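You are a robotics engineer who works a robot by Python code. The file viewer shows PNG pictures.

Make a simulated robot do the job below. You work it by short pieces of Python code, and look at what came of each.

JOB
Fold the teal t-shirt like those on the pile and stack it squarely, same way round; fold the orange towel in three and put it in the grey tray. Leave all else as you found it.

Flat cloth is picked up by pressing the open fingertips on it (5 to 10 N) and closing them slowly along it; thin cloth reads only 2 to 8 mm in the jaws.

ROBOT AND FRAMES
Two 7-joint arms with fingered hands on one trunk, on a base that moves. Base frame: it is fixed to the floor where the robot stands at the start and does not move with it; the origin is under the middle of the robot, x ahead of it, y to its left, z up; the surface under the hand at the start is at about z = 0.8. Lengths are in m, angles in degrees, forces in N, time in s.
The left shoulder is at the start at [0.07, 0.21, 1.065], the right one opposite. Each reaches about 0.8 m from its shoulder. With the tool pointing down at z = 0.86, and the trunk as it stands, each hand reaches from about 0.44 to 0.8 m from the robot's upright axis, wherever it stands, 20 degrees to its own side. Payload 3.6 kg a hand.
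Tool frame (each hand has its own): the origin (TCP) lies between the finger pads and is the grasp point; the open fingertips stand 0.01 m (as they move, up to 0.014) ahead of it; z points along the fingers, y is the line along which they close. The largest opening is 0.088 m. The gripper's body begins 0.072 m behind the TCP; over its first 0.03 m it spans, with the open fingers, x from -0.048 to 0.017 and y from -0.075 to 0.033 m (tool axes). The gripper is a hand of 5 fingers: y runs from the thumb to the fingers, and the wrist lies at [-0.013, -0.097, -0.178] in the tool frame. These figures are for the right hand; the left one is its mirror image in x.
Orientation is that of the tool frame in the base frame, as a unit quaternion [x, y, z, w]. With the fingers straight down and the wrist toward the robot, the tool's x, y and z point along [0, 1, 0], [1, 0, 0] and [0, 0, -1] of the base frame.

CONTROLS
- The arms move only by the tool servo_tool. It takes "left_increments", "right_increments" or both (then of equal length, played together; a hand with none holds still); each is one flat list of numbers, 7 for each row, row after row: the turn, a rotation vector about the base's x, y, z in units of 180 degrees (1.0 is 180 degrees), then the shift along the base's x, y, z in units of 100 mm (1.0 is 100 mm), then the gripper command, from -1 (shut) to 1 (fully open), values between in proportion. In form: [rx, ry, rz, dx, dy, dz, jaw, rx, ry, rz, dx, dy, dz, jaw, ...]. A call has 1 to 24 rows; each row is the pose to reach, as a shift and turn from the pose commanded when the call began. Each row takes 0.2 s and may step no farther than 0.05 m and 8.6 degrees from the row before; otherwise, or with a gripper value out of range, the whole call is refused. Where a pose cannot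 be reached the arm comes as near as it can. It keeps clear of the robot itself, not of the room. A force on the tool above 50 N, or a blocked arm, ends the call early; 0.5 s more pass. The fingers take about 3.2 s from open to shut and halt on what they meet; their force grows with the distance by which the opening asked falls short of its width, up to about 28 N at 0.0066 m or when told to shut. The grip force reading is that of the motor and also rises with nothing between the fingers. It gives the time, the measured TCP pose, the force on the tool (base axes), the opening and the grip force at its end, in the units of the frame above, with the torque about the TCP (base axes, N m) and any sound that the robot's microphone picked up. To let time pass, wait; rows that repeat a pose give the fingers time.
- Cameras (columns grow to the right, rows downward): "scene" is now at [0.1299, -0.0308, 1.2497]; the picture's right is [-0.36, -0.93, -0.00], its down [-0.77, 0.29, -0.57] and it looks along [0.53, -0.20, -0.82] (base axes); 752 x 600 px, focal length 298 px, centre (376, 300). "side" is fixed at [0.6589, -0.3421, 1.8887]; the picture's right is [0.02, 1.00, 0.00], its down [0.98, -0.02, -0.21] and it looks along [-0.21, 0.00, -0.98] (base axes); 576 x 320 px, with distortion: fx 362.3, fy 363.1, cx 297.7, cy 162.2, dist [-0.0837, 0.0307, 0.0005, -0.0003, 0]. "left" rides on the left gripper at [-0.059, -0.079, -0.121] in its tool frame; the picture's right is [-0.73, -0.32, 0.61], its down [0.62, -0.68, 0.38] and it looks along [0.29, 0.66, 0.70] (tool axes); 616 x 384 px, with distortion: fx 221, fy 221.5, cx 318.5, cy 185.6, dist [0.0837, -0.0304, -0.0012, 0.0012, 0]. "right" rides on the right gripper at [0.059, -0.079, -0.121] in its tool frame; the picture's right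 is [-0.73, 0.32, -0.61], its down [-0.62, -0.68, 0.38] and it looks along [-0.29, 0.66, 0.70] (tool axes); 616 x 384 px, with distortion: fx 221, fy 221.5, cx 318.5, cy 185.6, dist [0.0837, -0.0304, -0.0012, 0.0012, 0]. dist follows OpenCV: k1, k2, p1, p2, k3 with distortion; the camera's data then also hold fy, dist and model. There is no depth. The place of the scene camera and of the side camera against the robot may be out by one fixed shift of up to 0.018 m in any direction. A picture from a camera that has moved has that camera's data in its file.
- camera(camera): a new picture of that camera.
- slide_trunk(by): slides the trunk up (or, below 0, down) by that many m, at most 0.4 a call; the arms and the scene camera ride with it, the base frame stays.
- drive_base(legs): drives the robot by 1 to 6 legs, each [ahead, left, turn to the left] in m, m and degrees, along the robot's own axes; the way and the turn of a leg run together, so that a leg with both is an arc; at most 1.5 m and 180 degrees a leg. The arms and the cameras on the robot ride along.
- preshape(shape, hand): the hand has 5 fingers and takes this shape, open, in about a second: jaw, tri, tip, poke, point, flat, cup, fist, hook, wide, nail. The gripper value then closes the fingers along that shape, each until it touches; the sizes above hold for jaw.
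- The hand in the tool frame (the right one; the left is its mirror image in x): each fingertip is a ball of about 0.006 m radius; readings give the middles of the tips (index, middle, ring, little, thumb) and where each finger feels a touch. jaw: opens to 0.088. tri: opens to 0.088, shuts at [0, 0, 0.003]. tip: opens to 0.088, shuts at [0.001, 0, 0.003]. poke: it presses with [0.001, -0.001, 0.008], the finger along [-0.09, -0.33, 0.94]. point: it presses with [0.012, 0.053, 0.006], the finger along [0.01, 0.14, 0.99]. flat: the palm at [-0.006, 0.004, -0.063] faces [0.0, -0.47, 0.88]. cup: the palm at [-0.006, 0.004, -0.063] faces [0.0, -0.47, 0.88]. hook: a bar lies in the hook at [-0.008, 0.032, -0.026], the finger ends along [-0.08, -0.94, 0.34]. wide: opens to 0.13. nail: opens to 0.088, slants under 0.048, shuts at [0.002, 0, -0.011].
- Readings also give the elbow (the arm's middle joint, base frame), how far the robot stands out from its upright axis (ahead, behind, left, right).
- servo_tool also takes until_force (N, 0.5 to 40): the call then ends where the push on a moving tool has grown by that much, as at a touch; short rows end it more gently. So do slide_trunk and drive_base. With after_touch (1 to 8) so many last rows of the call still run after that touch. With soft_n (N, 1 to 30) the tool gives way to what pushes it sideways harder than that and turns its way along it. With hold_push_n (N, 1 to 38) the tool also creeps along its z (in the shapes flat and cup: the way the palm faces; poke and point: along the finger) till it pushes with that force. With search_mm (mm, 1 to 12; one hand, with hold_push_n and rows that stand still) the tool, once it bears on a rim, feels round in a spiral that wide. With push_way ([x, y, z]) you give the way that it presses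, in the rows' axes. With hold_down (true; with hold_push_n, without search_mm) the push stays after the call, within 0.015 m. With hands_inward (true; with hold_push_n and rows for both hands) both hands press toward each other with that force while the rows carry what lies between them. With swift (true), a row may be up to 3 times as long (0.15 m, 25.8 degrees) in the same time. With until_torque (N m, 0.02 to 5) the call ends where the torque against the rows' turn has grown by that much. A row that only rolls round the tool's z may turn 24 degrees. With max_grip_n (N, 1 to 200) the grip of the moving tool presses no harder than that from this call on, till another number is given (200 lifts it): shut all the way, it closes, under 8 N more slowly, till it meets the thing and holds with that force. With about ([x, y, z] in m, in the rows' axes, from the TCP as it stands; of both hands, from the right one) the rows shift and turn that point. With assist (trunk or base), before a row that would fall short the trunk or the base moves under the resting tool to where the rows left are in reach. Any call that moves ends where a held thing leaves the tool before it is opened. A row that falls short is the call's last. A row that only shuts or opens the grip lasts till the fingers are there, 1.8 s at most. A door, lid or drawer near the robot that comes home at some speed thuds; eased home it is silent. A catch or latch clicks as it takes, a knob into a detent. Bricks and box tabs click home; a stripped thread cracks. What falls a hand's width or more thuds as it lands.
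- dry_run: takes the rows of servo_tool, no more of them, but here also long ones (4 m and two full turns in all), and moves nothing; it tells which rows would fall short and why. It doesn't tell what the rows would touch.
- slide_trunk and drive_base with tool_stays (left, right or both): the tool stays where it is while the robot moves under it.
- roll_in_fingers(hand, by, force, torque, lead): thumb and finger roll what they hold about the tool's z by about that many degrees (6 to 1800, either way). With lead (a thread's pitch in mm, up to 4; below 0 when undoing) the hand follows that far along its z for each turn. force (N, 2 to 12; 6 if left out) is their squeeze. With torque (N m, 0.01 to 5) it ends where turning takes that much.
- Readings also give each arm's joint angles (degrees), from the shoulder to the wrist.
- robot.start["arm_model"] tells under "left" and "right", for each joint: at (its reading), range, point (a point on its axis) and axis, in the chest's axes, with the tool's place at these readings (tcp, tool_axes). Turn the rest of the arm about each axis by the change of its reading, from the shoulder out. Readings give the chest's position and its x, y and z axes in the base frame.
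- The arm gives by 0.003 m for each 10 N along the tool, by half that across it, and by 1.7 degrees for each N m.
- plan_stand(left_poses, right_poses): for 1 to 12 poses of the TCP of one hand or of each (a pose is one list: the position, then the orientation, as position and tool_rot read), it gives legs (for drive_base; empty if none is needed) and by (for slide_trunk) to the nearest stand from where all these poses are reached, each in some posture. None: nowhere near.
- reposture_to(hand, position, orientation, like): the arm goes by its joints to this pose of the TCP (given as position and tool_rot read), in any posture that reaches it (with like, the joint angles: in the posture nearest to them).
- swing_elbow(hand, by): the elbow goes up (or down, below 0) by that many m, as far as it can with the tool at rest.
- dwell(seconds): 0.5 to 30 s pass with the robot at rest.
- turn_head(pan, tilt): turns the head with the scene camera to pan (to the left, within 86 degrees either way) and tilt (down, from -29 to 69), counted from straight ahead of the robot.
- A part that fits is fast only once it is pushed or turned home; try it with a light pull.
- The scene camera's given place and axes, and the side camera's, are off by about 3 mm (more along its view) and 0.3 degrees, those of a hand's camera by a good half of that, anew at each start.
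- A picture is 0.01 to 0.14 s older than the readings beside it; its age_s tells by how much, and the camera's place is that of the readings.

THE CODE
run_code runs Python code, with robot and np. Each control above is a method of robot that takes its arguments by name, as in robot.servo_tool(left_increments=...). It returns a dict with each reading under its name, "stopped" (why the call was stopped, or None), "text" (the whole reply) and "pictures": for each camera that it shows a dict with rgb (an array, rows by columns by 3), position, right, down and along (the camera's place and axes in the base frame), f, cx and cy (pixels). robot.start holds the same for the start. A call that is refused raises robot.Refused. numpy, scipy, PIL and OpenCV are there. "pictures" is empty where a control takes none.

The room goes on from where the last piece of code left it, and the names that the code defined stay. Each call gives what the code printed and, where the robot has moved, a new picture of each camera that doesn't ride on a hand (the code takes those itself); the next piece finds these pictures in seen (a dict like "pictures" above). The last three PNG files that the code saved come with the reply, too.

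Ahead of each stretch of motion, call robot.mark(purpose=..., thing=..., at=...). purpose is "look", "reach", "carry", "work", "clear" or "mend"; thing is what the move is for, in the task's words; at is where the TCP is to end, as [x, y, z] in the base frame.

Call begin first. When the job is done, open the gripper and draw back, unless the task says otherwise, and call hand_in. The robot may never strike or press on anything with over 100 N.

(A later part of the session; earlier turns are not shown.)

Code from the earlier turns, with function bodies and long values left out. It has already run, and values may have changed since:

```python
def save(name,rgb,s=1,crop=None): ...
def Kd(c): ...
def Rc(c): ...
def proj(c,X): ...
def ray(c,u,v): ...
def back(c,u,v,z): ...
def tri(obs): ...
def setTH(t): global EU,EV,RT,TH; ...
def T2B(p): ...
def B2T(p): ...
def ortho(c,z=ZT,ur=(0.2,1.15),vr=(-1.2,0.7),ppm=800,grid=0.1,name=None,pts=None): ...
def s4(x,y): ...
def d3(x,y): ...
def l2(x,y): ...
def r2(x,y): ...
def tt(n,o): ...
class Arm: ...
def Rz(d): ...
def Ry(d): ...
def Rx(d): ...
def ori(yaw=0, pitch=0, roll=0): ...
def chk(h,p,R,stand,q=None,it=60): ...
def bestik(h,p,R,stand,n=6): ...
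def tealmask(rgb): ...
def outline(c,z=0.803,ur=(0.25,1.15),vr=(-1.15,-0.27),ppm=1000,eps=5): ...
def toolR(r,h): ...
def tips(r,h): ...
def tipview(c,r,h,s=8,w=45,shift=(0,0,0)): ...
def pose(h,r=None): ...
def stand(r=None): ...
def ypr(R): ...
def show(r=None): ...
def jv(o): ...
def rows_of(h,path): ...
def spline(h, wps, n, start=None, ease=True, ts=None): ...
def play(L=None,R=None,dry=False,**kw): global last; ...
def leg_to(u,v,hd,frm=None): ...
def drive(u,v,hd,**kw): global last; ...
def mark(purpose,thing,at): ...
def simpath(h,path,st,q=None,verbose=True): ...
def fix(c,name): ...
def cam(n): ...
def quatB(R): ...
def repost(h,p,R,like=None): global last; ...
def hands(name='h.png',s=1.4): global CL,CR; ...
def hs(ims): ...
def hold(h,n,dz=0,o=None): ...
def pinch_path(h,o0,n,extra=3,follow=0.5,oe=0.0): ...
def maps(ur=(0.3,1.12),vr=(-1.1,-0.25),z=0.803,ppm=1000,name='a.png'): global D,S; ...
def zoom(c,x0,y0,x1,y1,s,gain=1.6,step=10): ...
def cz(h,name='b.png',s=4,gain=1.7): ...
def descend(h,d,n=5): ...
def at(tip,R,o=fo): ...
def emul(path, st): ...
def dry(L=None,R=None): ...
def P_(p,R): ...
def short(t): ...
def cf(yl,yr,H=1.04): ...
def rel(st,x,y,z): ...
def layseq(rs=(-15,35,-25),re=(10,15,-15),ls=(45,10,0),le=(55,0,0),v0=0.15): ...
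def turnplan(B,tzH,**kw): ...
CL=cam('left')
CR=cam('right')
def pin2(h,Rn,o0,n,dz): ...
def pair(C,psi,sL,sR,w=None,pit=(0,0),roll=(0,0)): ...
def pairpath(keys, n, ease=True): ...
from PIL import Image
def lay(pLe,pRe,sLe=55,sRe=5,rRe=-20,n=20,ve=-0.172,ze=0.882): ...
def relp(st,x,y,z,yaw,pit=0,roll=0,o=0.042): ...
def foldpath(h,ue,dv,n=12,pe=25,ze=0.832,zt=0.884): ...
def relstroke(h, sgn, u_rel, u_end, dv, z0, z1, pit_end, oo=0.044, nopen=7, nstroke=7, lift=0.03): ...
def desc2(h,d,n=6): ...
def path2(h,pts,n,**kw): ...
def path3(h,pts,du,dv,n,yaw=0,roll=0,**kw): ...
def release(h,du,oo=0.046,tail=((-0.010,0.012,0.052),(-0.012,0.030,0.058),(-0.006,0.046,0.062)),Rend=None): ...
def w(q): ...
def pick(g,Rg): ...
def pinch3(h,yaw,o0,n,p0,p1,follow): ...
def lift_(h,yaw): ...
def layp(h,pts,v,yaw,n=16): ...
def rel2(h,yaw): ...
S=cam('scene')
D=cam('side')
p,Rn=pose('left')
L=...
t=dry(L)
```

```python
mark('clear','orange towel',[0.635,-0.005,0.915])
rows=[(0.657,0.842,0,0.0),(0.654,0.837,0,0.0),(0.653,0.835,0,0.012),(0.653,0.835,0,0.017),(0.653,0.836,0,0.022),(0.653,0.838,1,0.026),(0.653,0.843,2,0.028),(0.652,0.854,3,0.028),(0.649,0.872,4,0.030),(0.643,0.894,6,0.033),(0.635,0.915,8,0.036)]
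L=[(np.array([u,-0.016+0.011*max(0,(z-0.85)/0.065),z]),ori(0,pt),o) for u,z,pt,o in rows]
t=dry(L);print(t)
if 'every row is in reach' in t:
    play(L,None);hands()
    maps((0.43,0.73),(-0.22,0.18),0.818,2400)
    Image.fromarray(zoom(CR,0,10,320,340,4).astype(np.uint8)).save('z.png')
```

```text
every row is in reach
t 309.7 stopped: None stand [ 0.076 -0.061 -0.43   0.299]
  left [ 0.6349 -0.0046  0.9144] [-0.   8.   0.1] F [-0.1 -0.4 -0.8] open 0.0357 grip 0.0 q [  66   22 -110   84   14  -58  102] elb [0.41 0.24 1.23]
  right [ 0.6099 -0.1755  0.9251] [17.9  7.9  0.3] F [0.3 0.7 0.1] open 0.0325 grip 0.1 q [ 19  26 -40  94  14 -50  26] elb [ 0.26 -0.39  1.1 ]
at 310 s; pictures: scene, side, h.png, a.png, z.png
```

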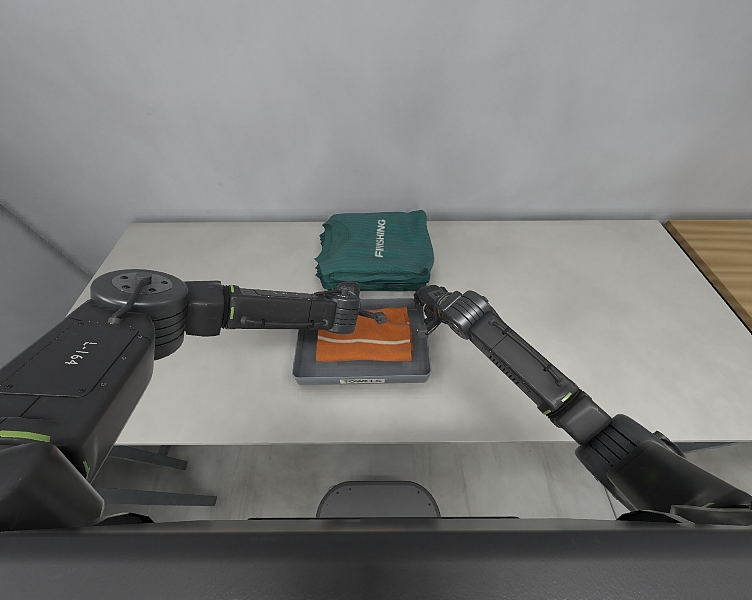

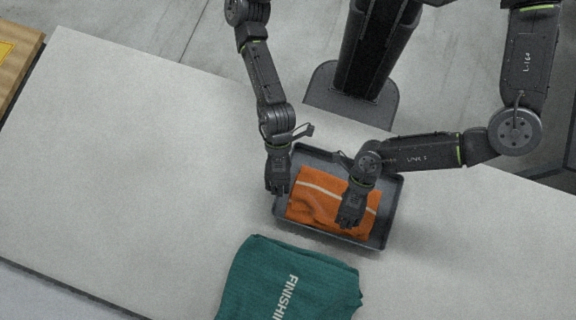

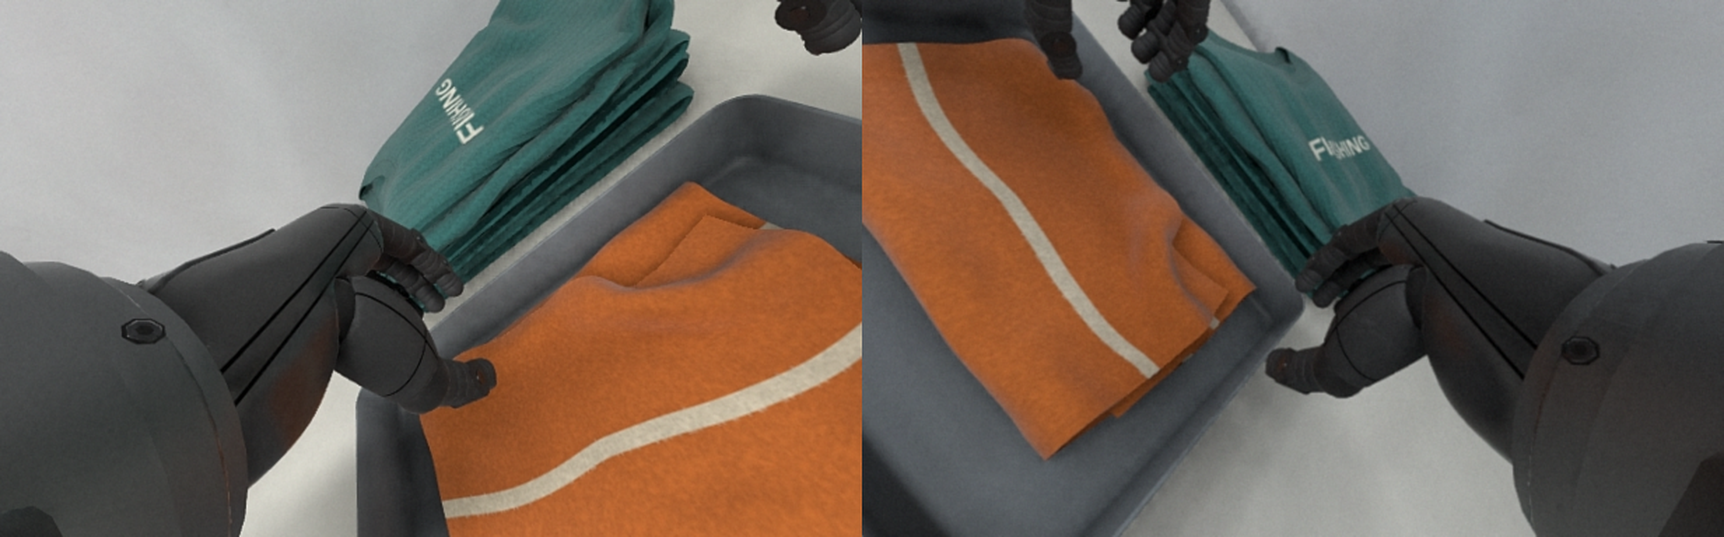

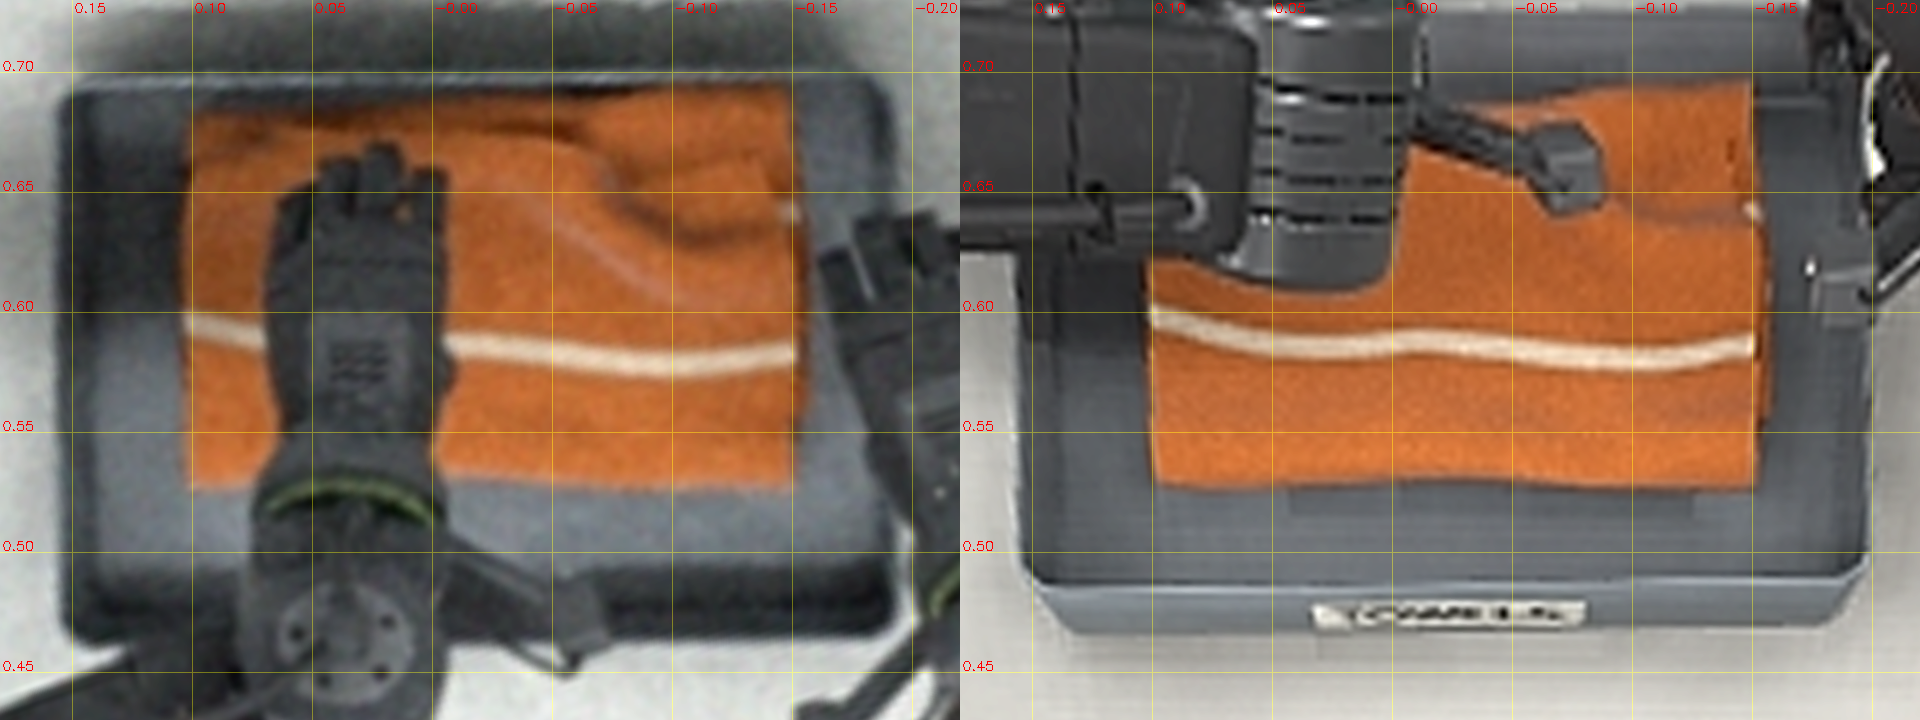

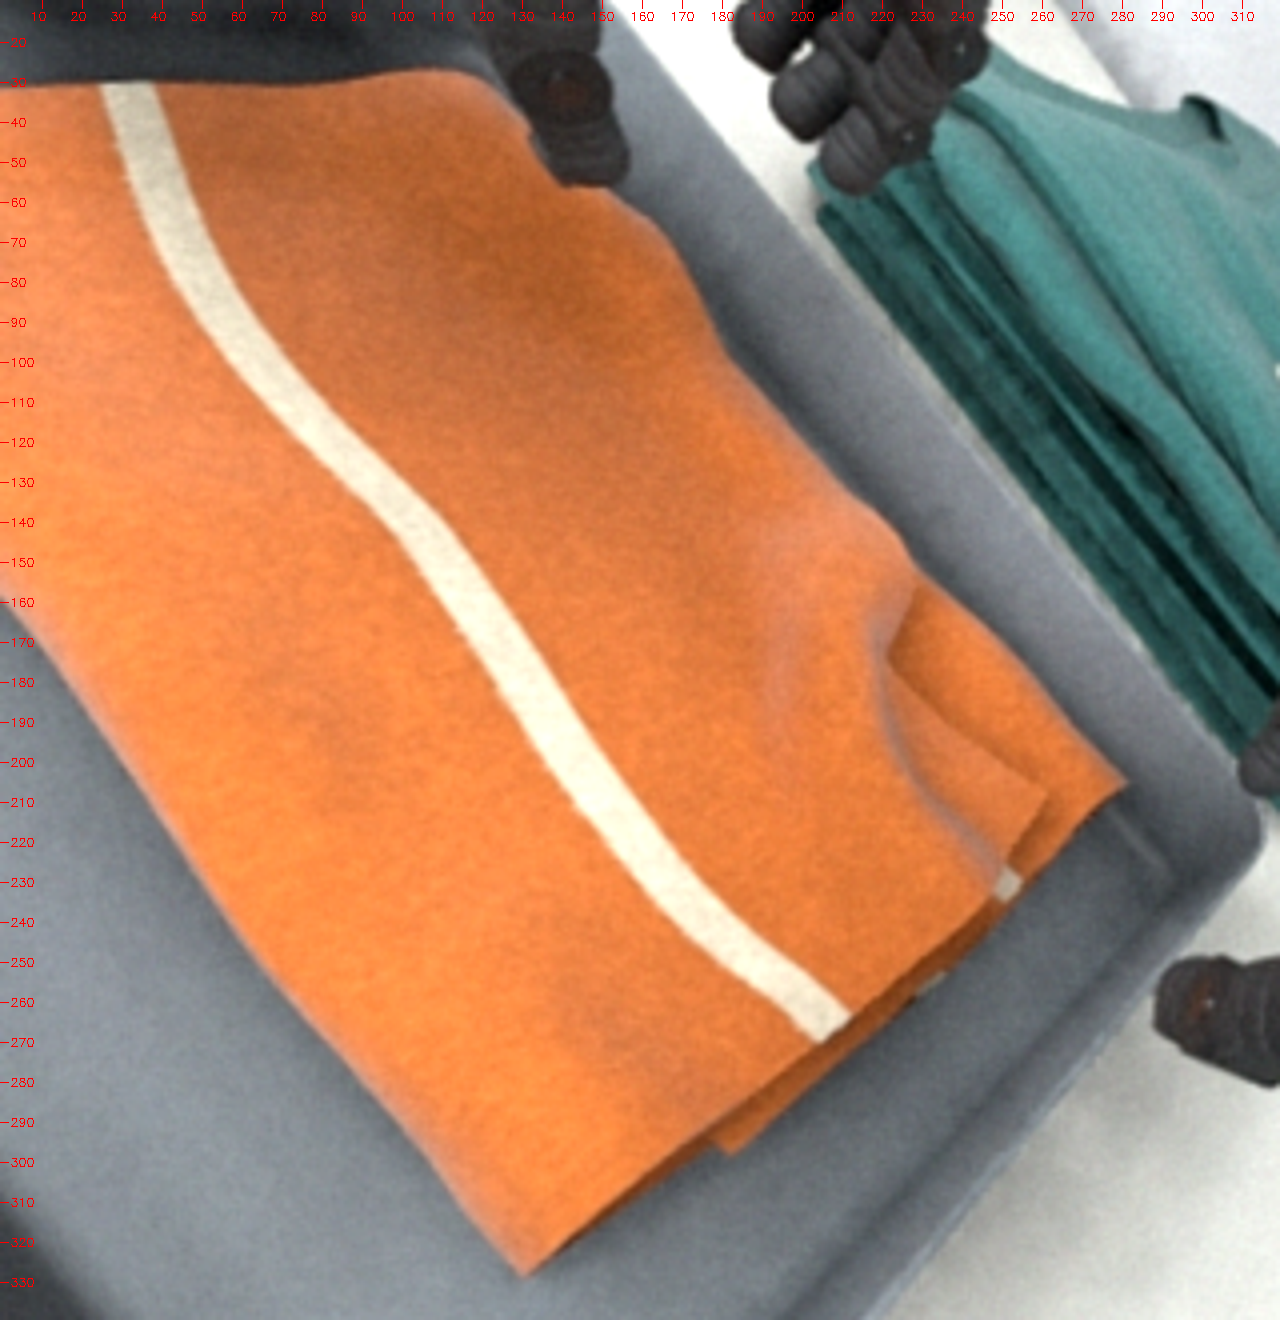

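```python
Ds=[cam('side') for _ in range(6)];D=dict(Ds[0]);D['rgb']=np.mean([d['rgb'].astype(float) for d in Ds],0)
Image.fromarray(hs([zoom(D,335,185,400,255,14),zoom(CR,20,5,170,100,7)]).astype(np.uint8)).save('z.png')
Image.fromarray(hs([zoom(CL,380,110,616,260,4),zoom(CR,180,120,300,270,6)]).astype(np.uint8)).save('z2.png')
for z in (0.82,0.83,0.84,0.85): print(z,'left crest',B2T(back(CR,110,27,z)).round(3),'stripe',B2T(back(CR,32,30,z)).round(3))
```

```text
0.82 left crest [0.671 0.112 0.82 ] stripe [0.603 0.099 0.82 ]
0.83 left crest [0.663 0.1   0.83 ] stripe [0.599 0.088 0.83 ]
0.84 left crest [0.655 0.088 0.84 ] stripe [0.594 0.076 0.84 ]
0.85 left crest [0.647 0.076 0.85 ] stripe [0.589 0.064 0.85 ]
at 310 s; pictures: z.png, z2.png
```

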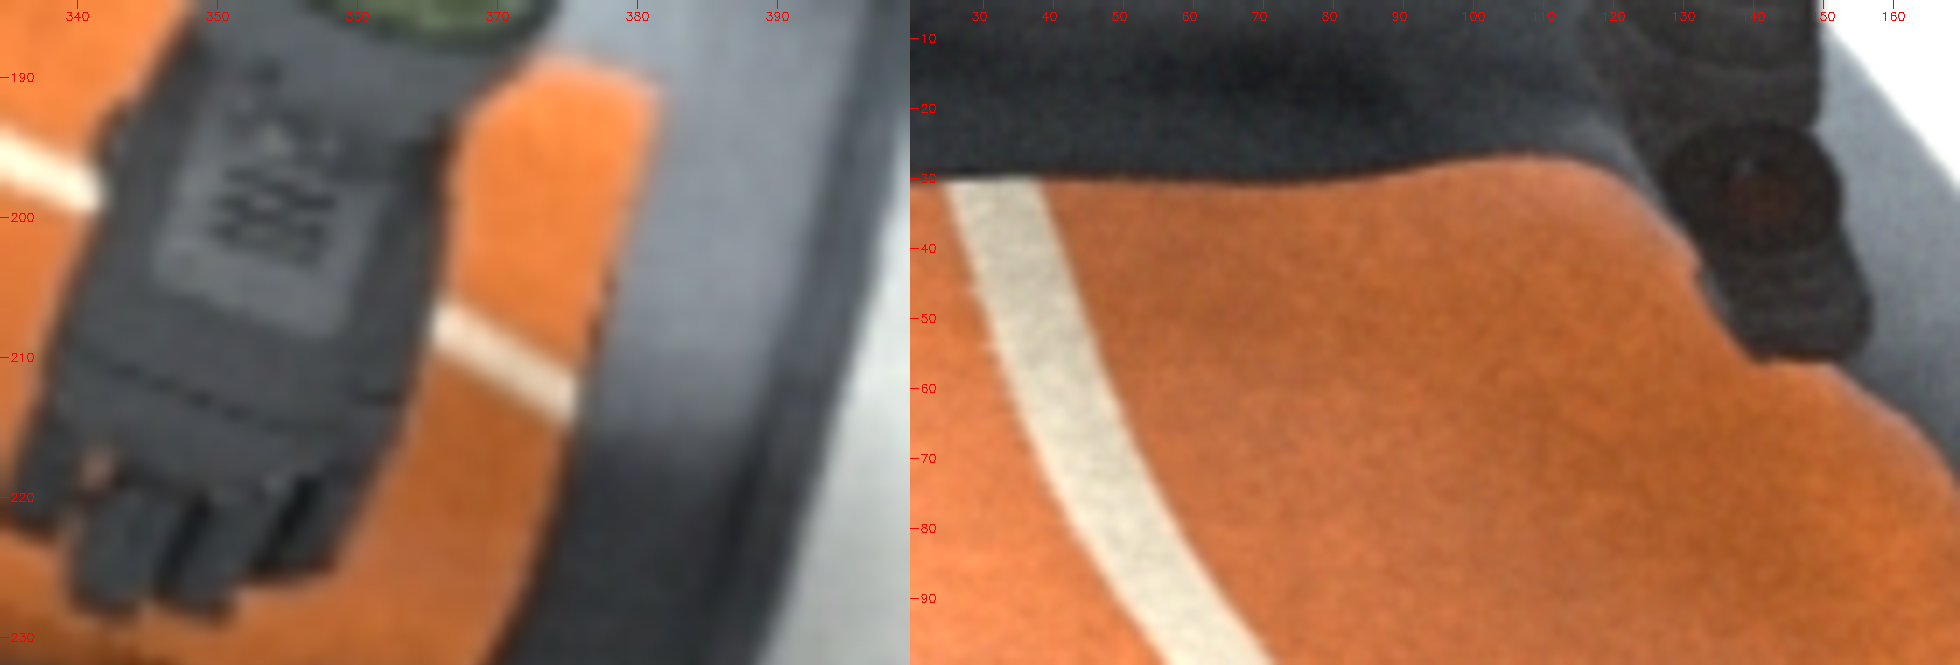

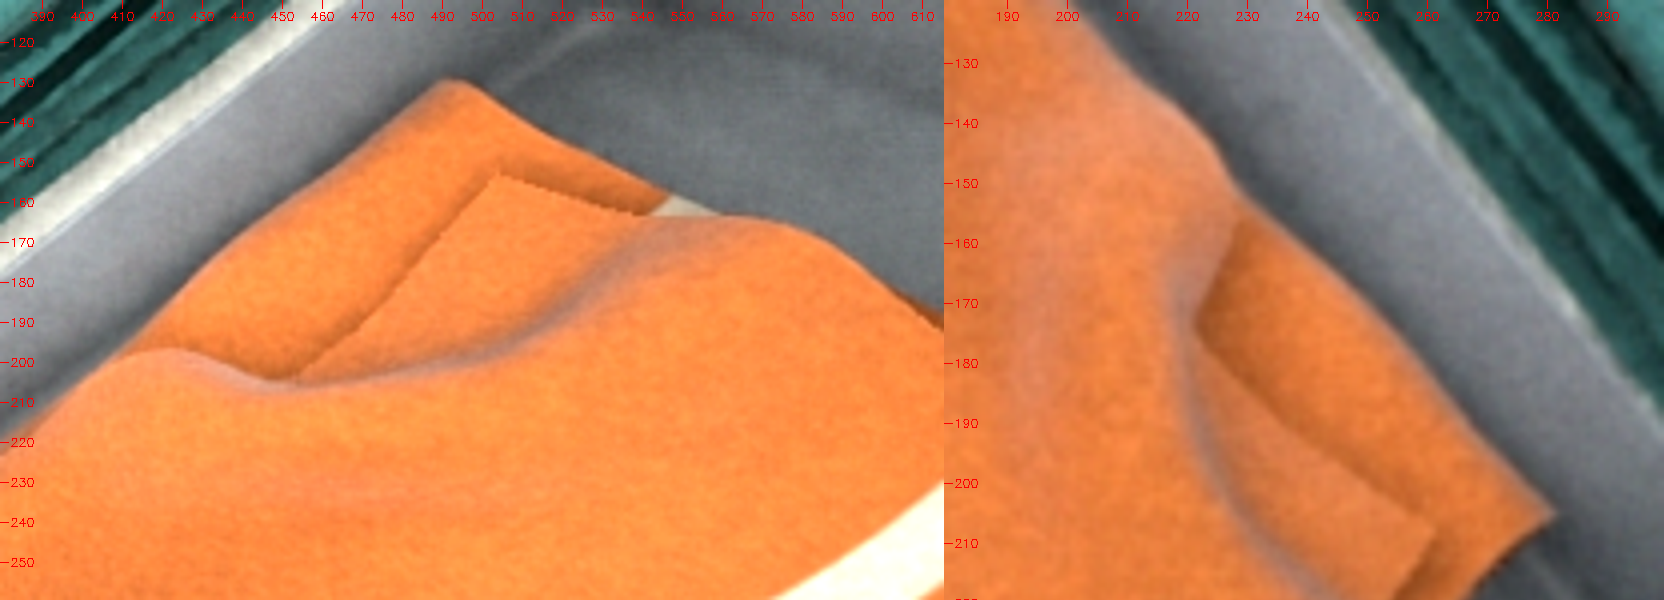

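```python
eL=np.array([0.53,0.17,1.02]);eR=np.array([0.53,-0.30,1.02])
mark('clear','orange towel',eL)
L=spline('left',[(np.array([0.60,0.05,0.965]),ori(-3,14),0.056),(eL,ori(-8,22),0.088)],11)
R=spline('right',[(np.array([0.585,-0.215,0.965]),ori(14,14),0.054),(eR,ori(8,22),0.088)],11)
t=dry(L,R);print(t)
if 'every row is in reach' in t:
    play(L,R);hands()
    S=cam('scene');D=cam('side')
    Image.fromarray(zoom(S,270,195,460,400,7).astype(np.uint8)).save('z.png')
    Image.fromarray(np.clip(hs([ortho(D,0.82,(0.43,1.10),(-0.30,0.22),1300,0.05),ortho(S,0.82,(0.43,1.10),(-0.30,0.22),1300,0.05),ortho(S,0.875,(0.43,1.10),(-0.30,0.15),1300,0.05)])*1.25,0,255).astype(np.uint8)).save('a.png')
```

```text
every row is in reach
t 312.5 stopped: None stand [ 0.076 -0.061 -0.43   0.299]
  left [0.5297 0.1699 1.0199] [-7.8 22.  -0.4] F [-0.1 -1.  -0.7] open 0.0861 grip 0.0 q [  70   70 -116  127  -18  -52  105] elb [0.27 0.43 1.31]
  right [ 0.5301 -0.2999  1.0202] [ 8.  22.2 -0.1] F [-0.   1.2  0.1] open 0.0816 grip 0.2 q [-11  47 -16 126   4 -44  42] elb [ 0.13 -0.49  1.15]
at 314 s; pictures: scene, side, h.png, z.png, a.png
```

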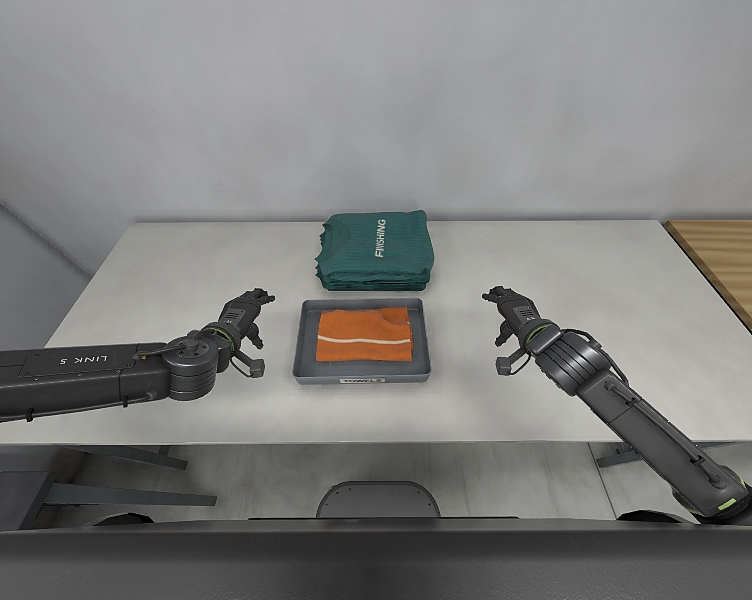

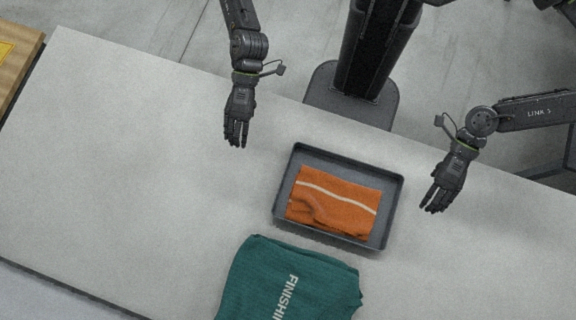

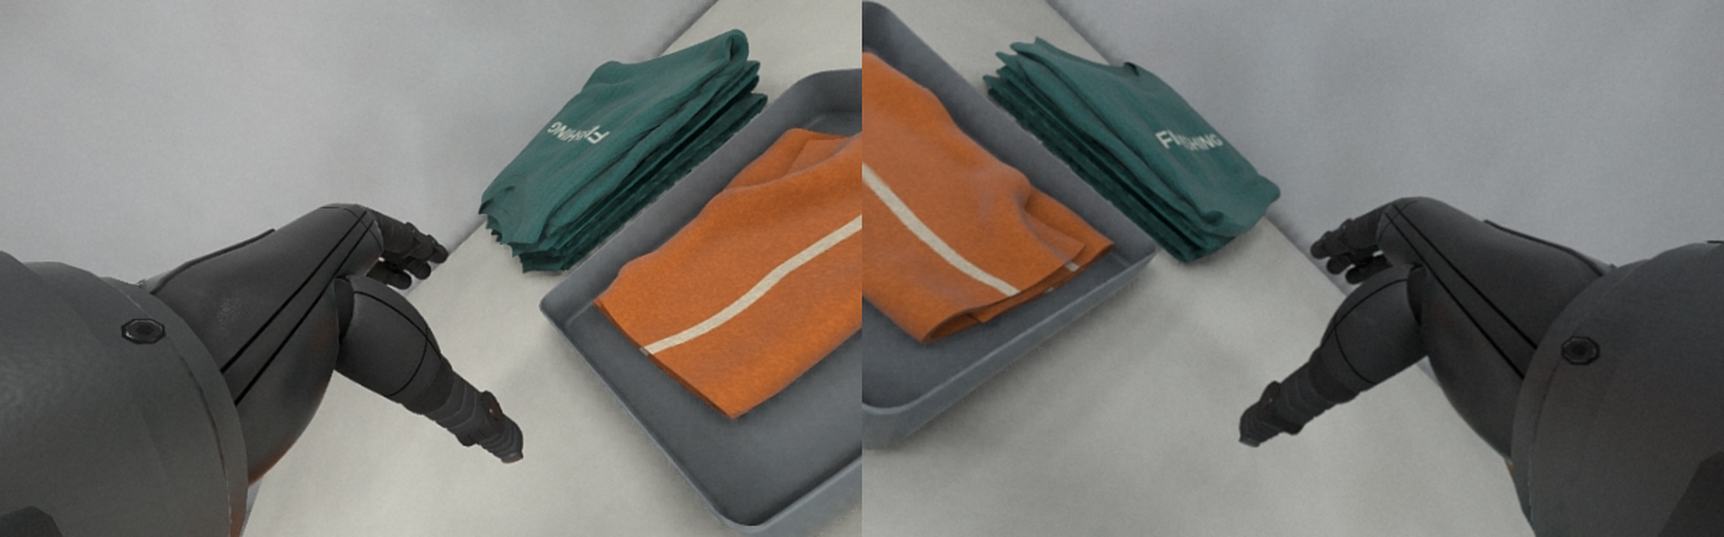

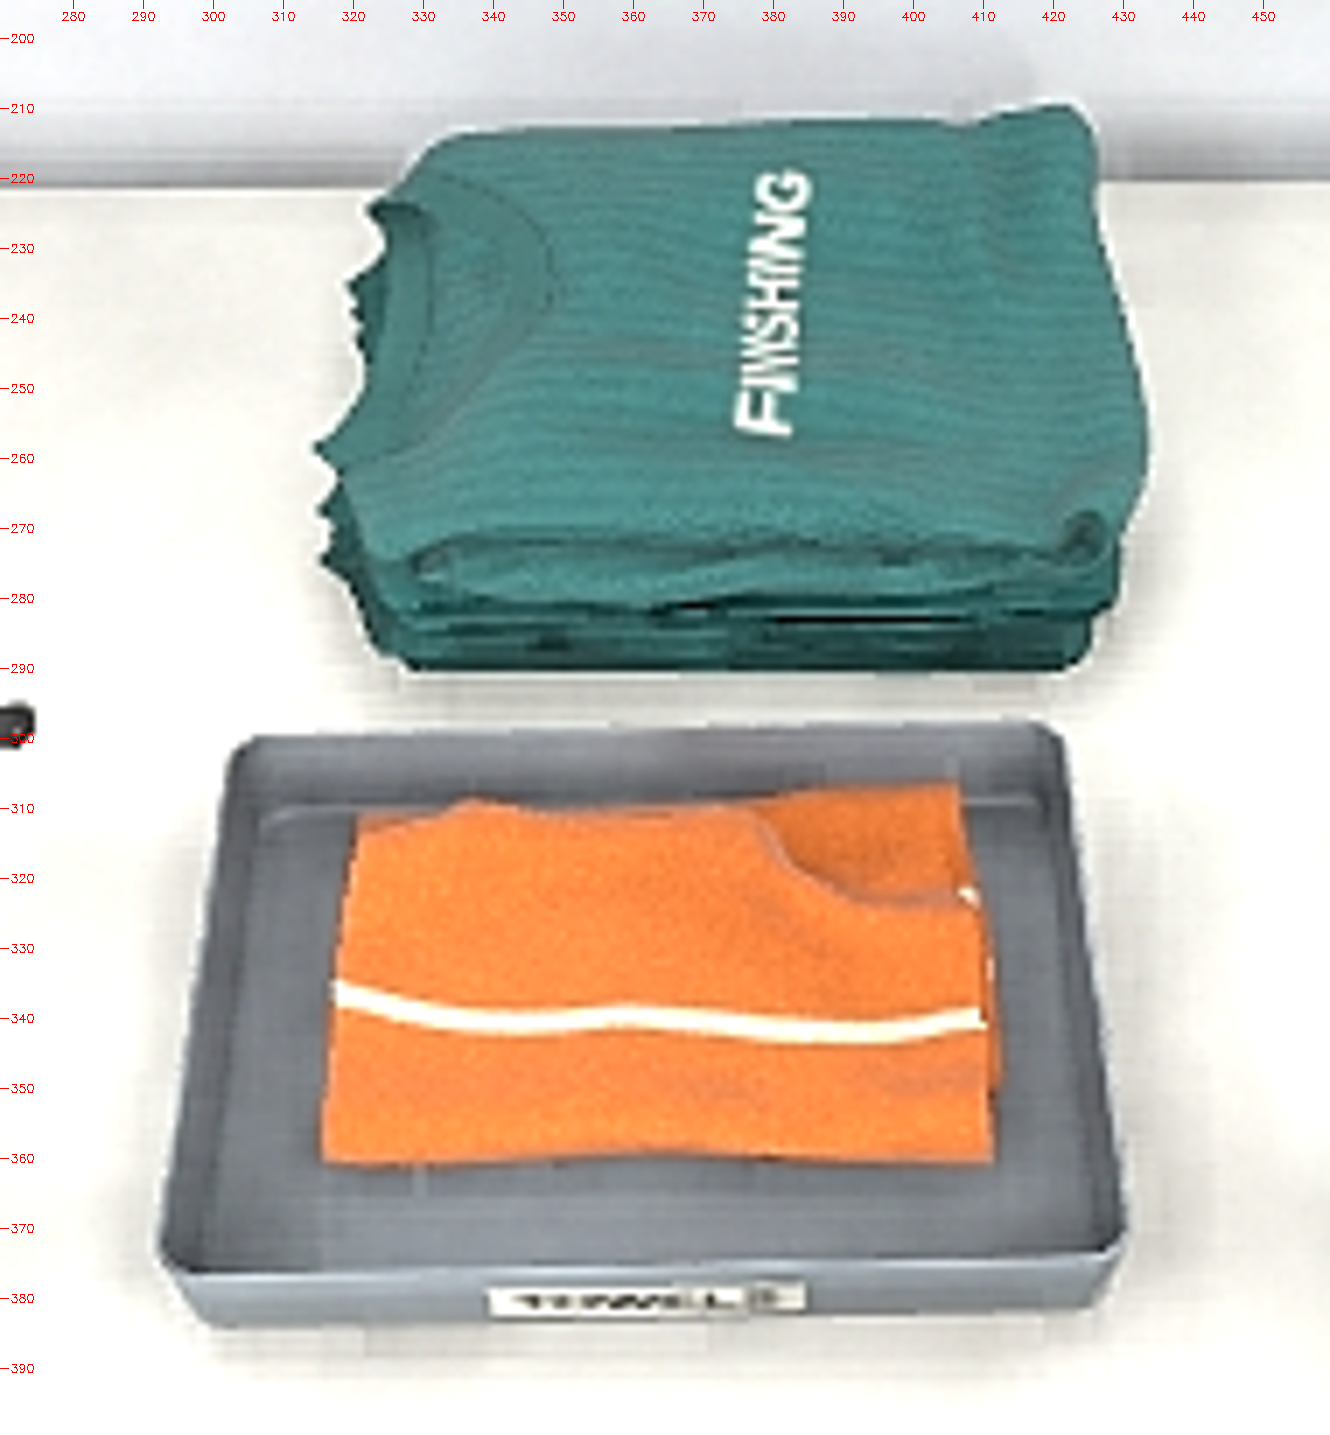

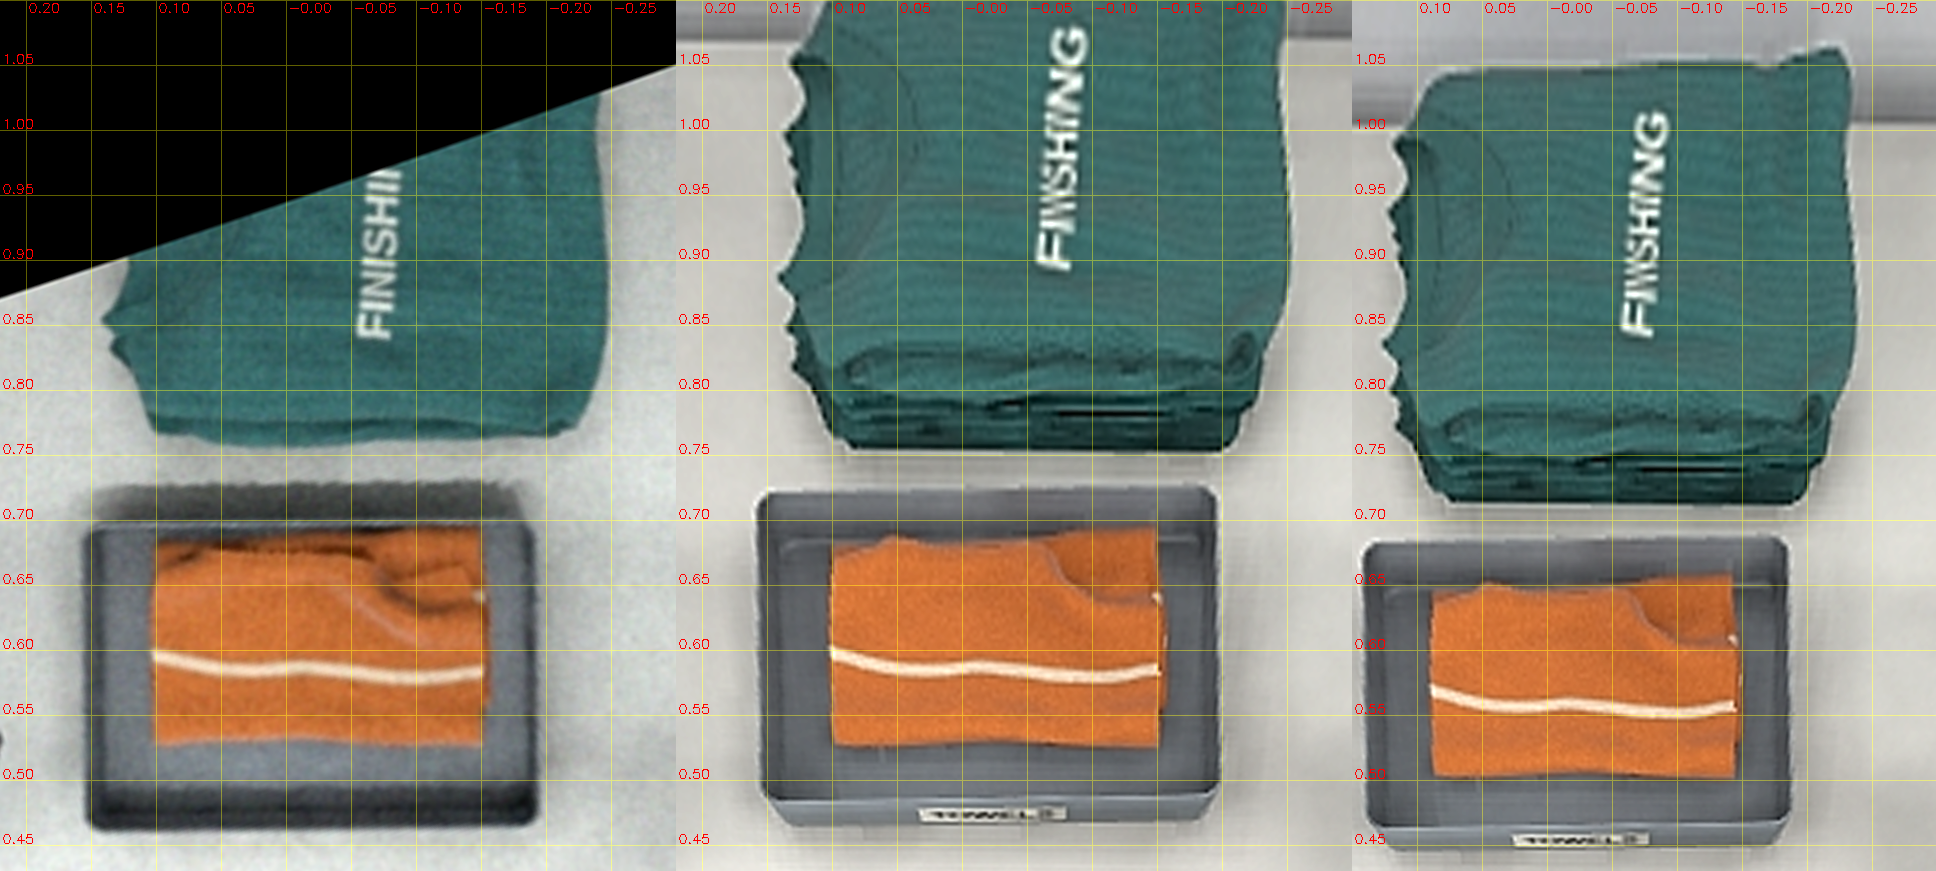

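Request:
hand_in()

```text
Handed in.
```

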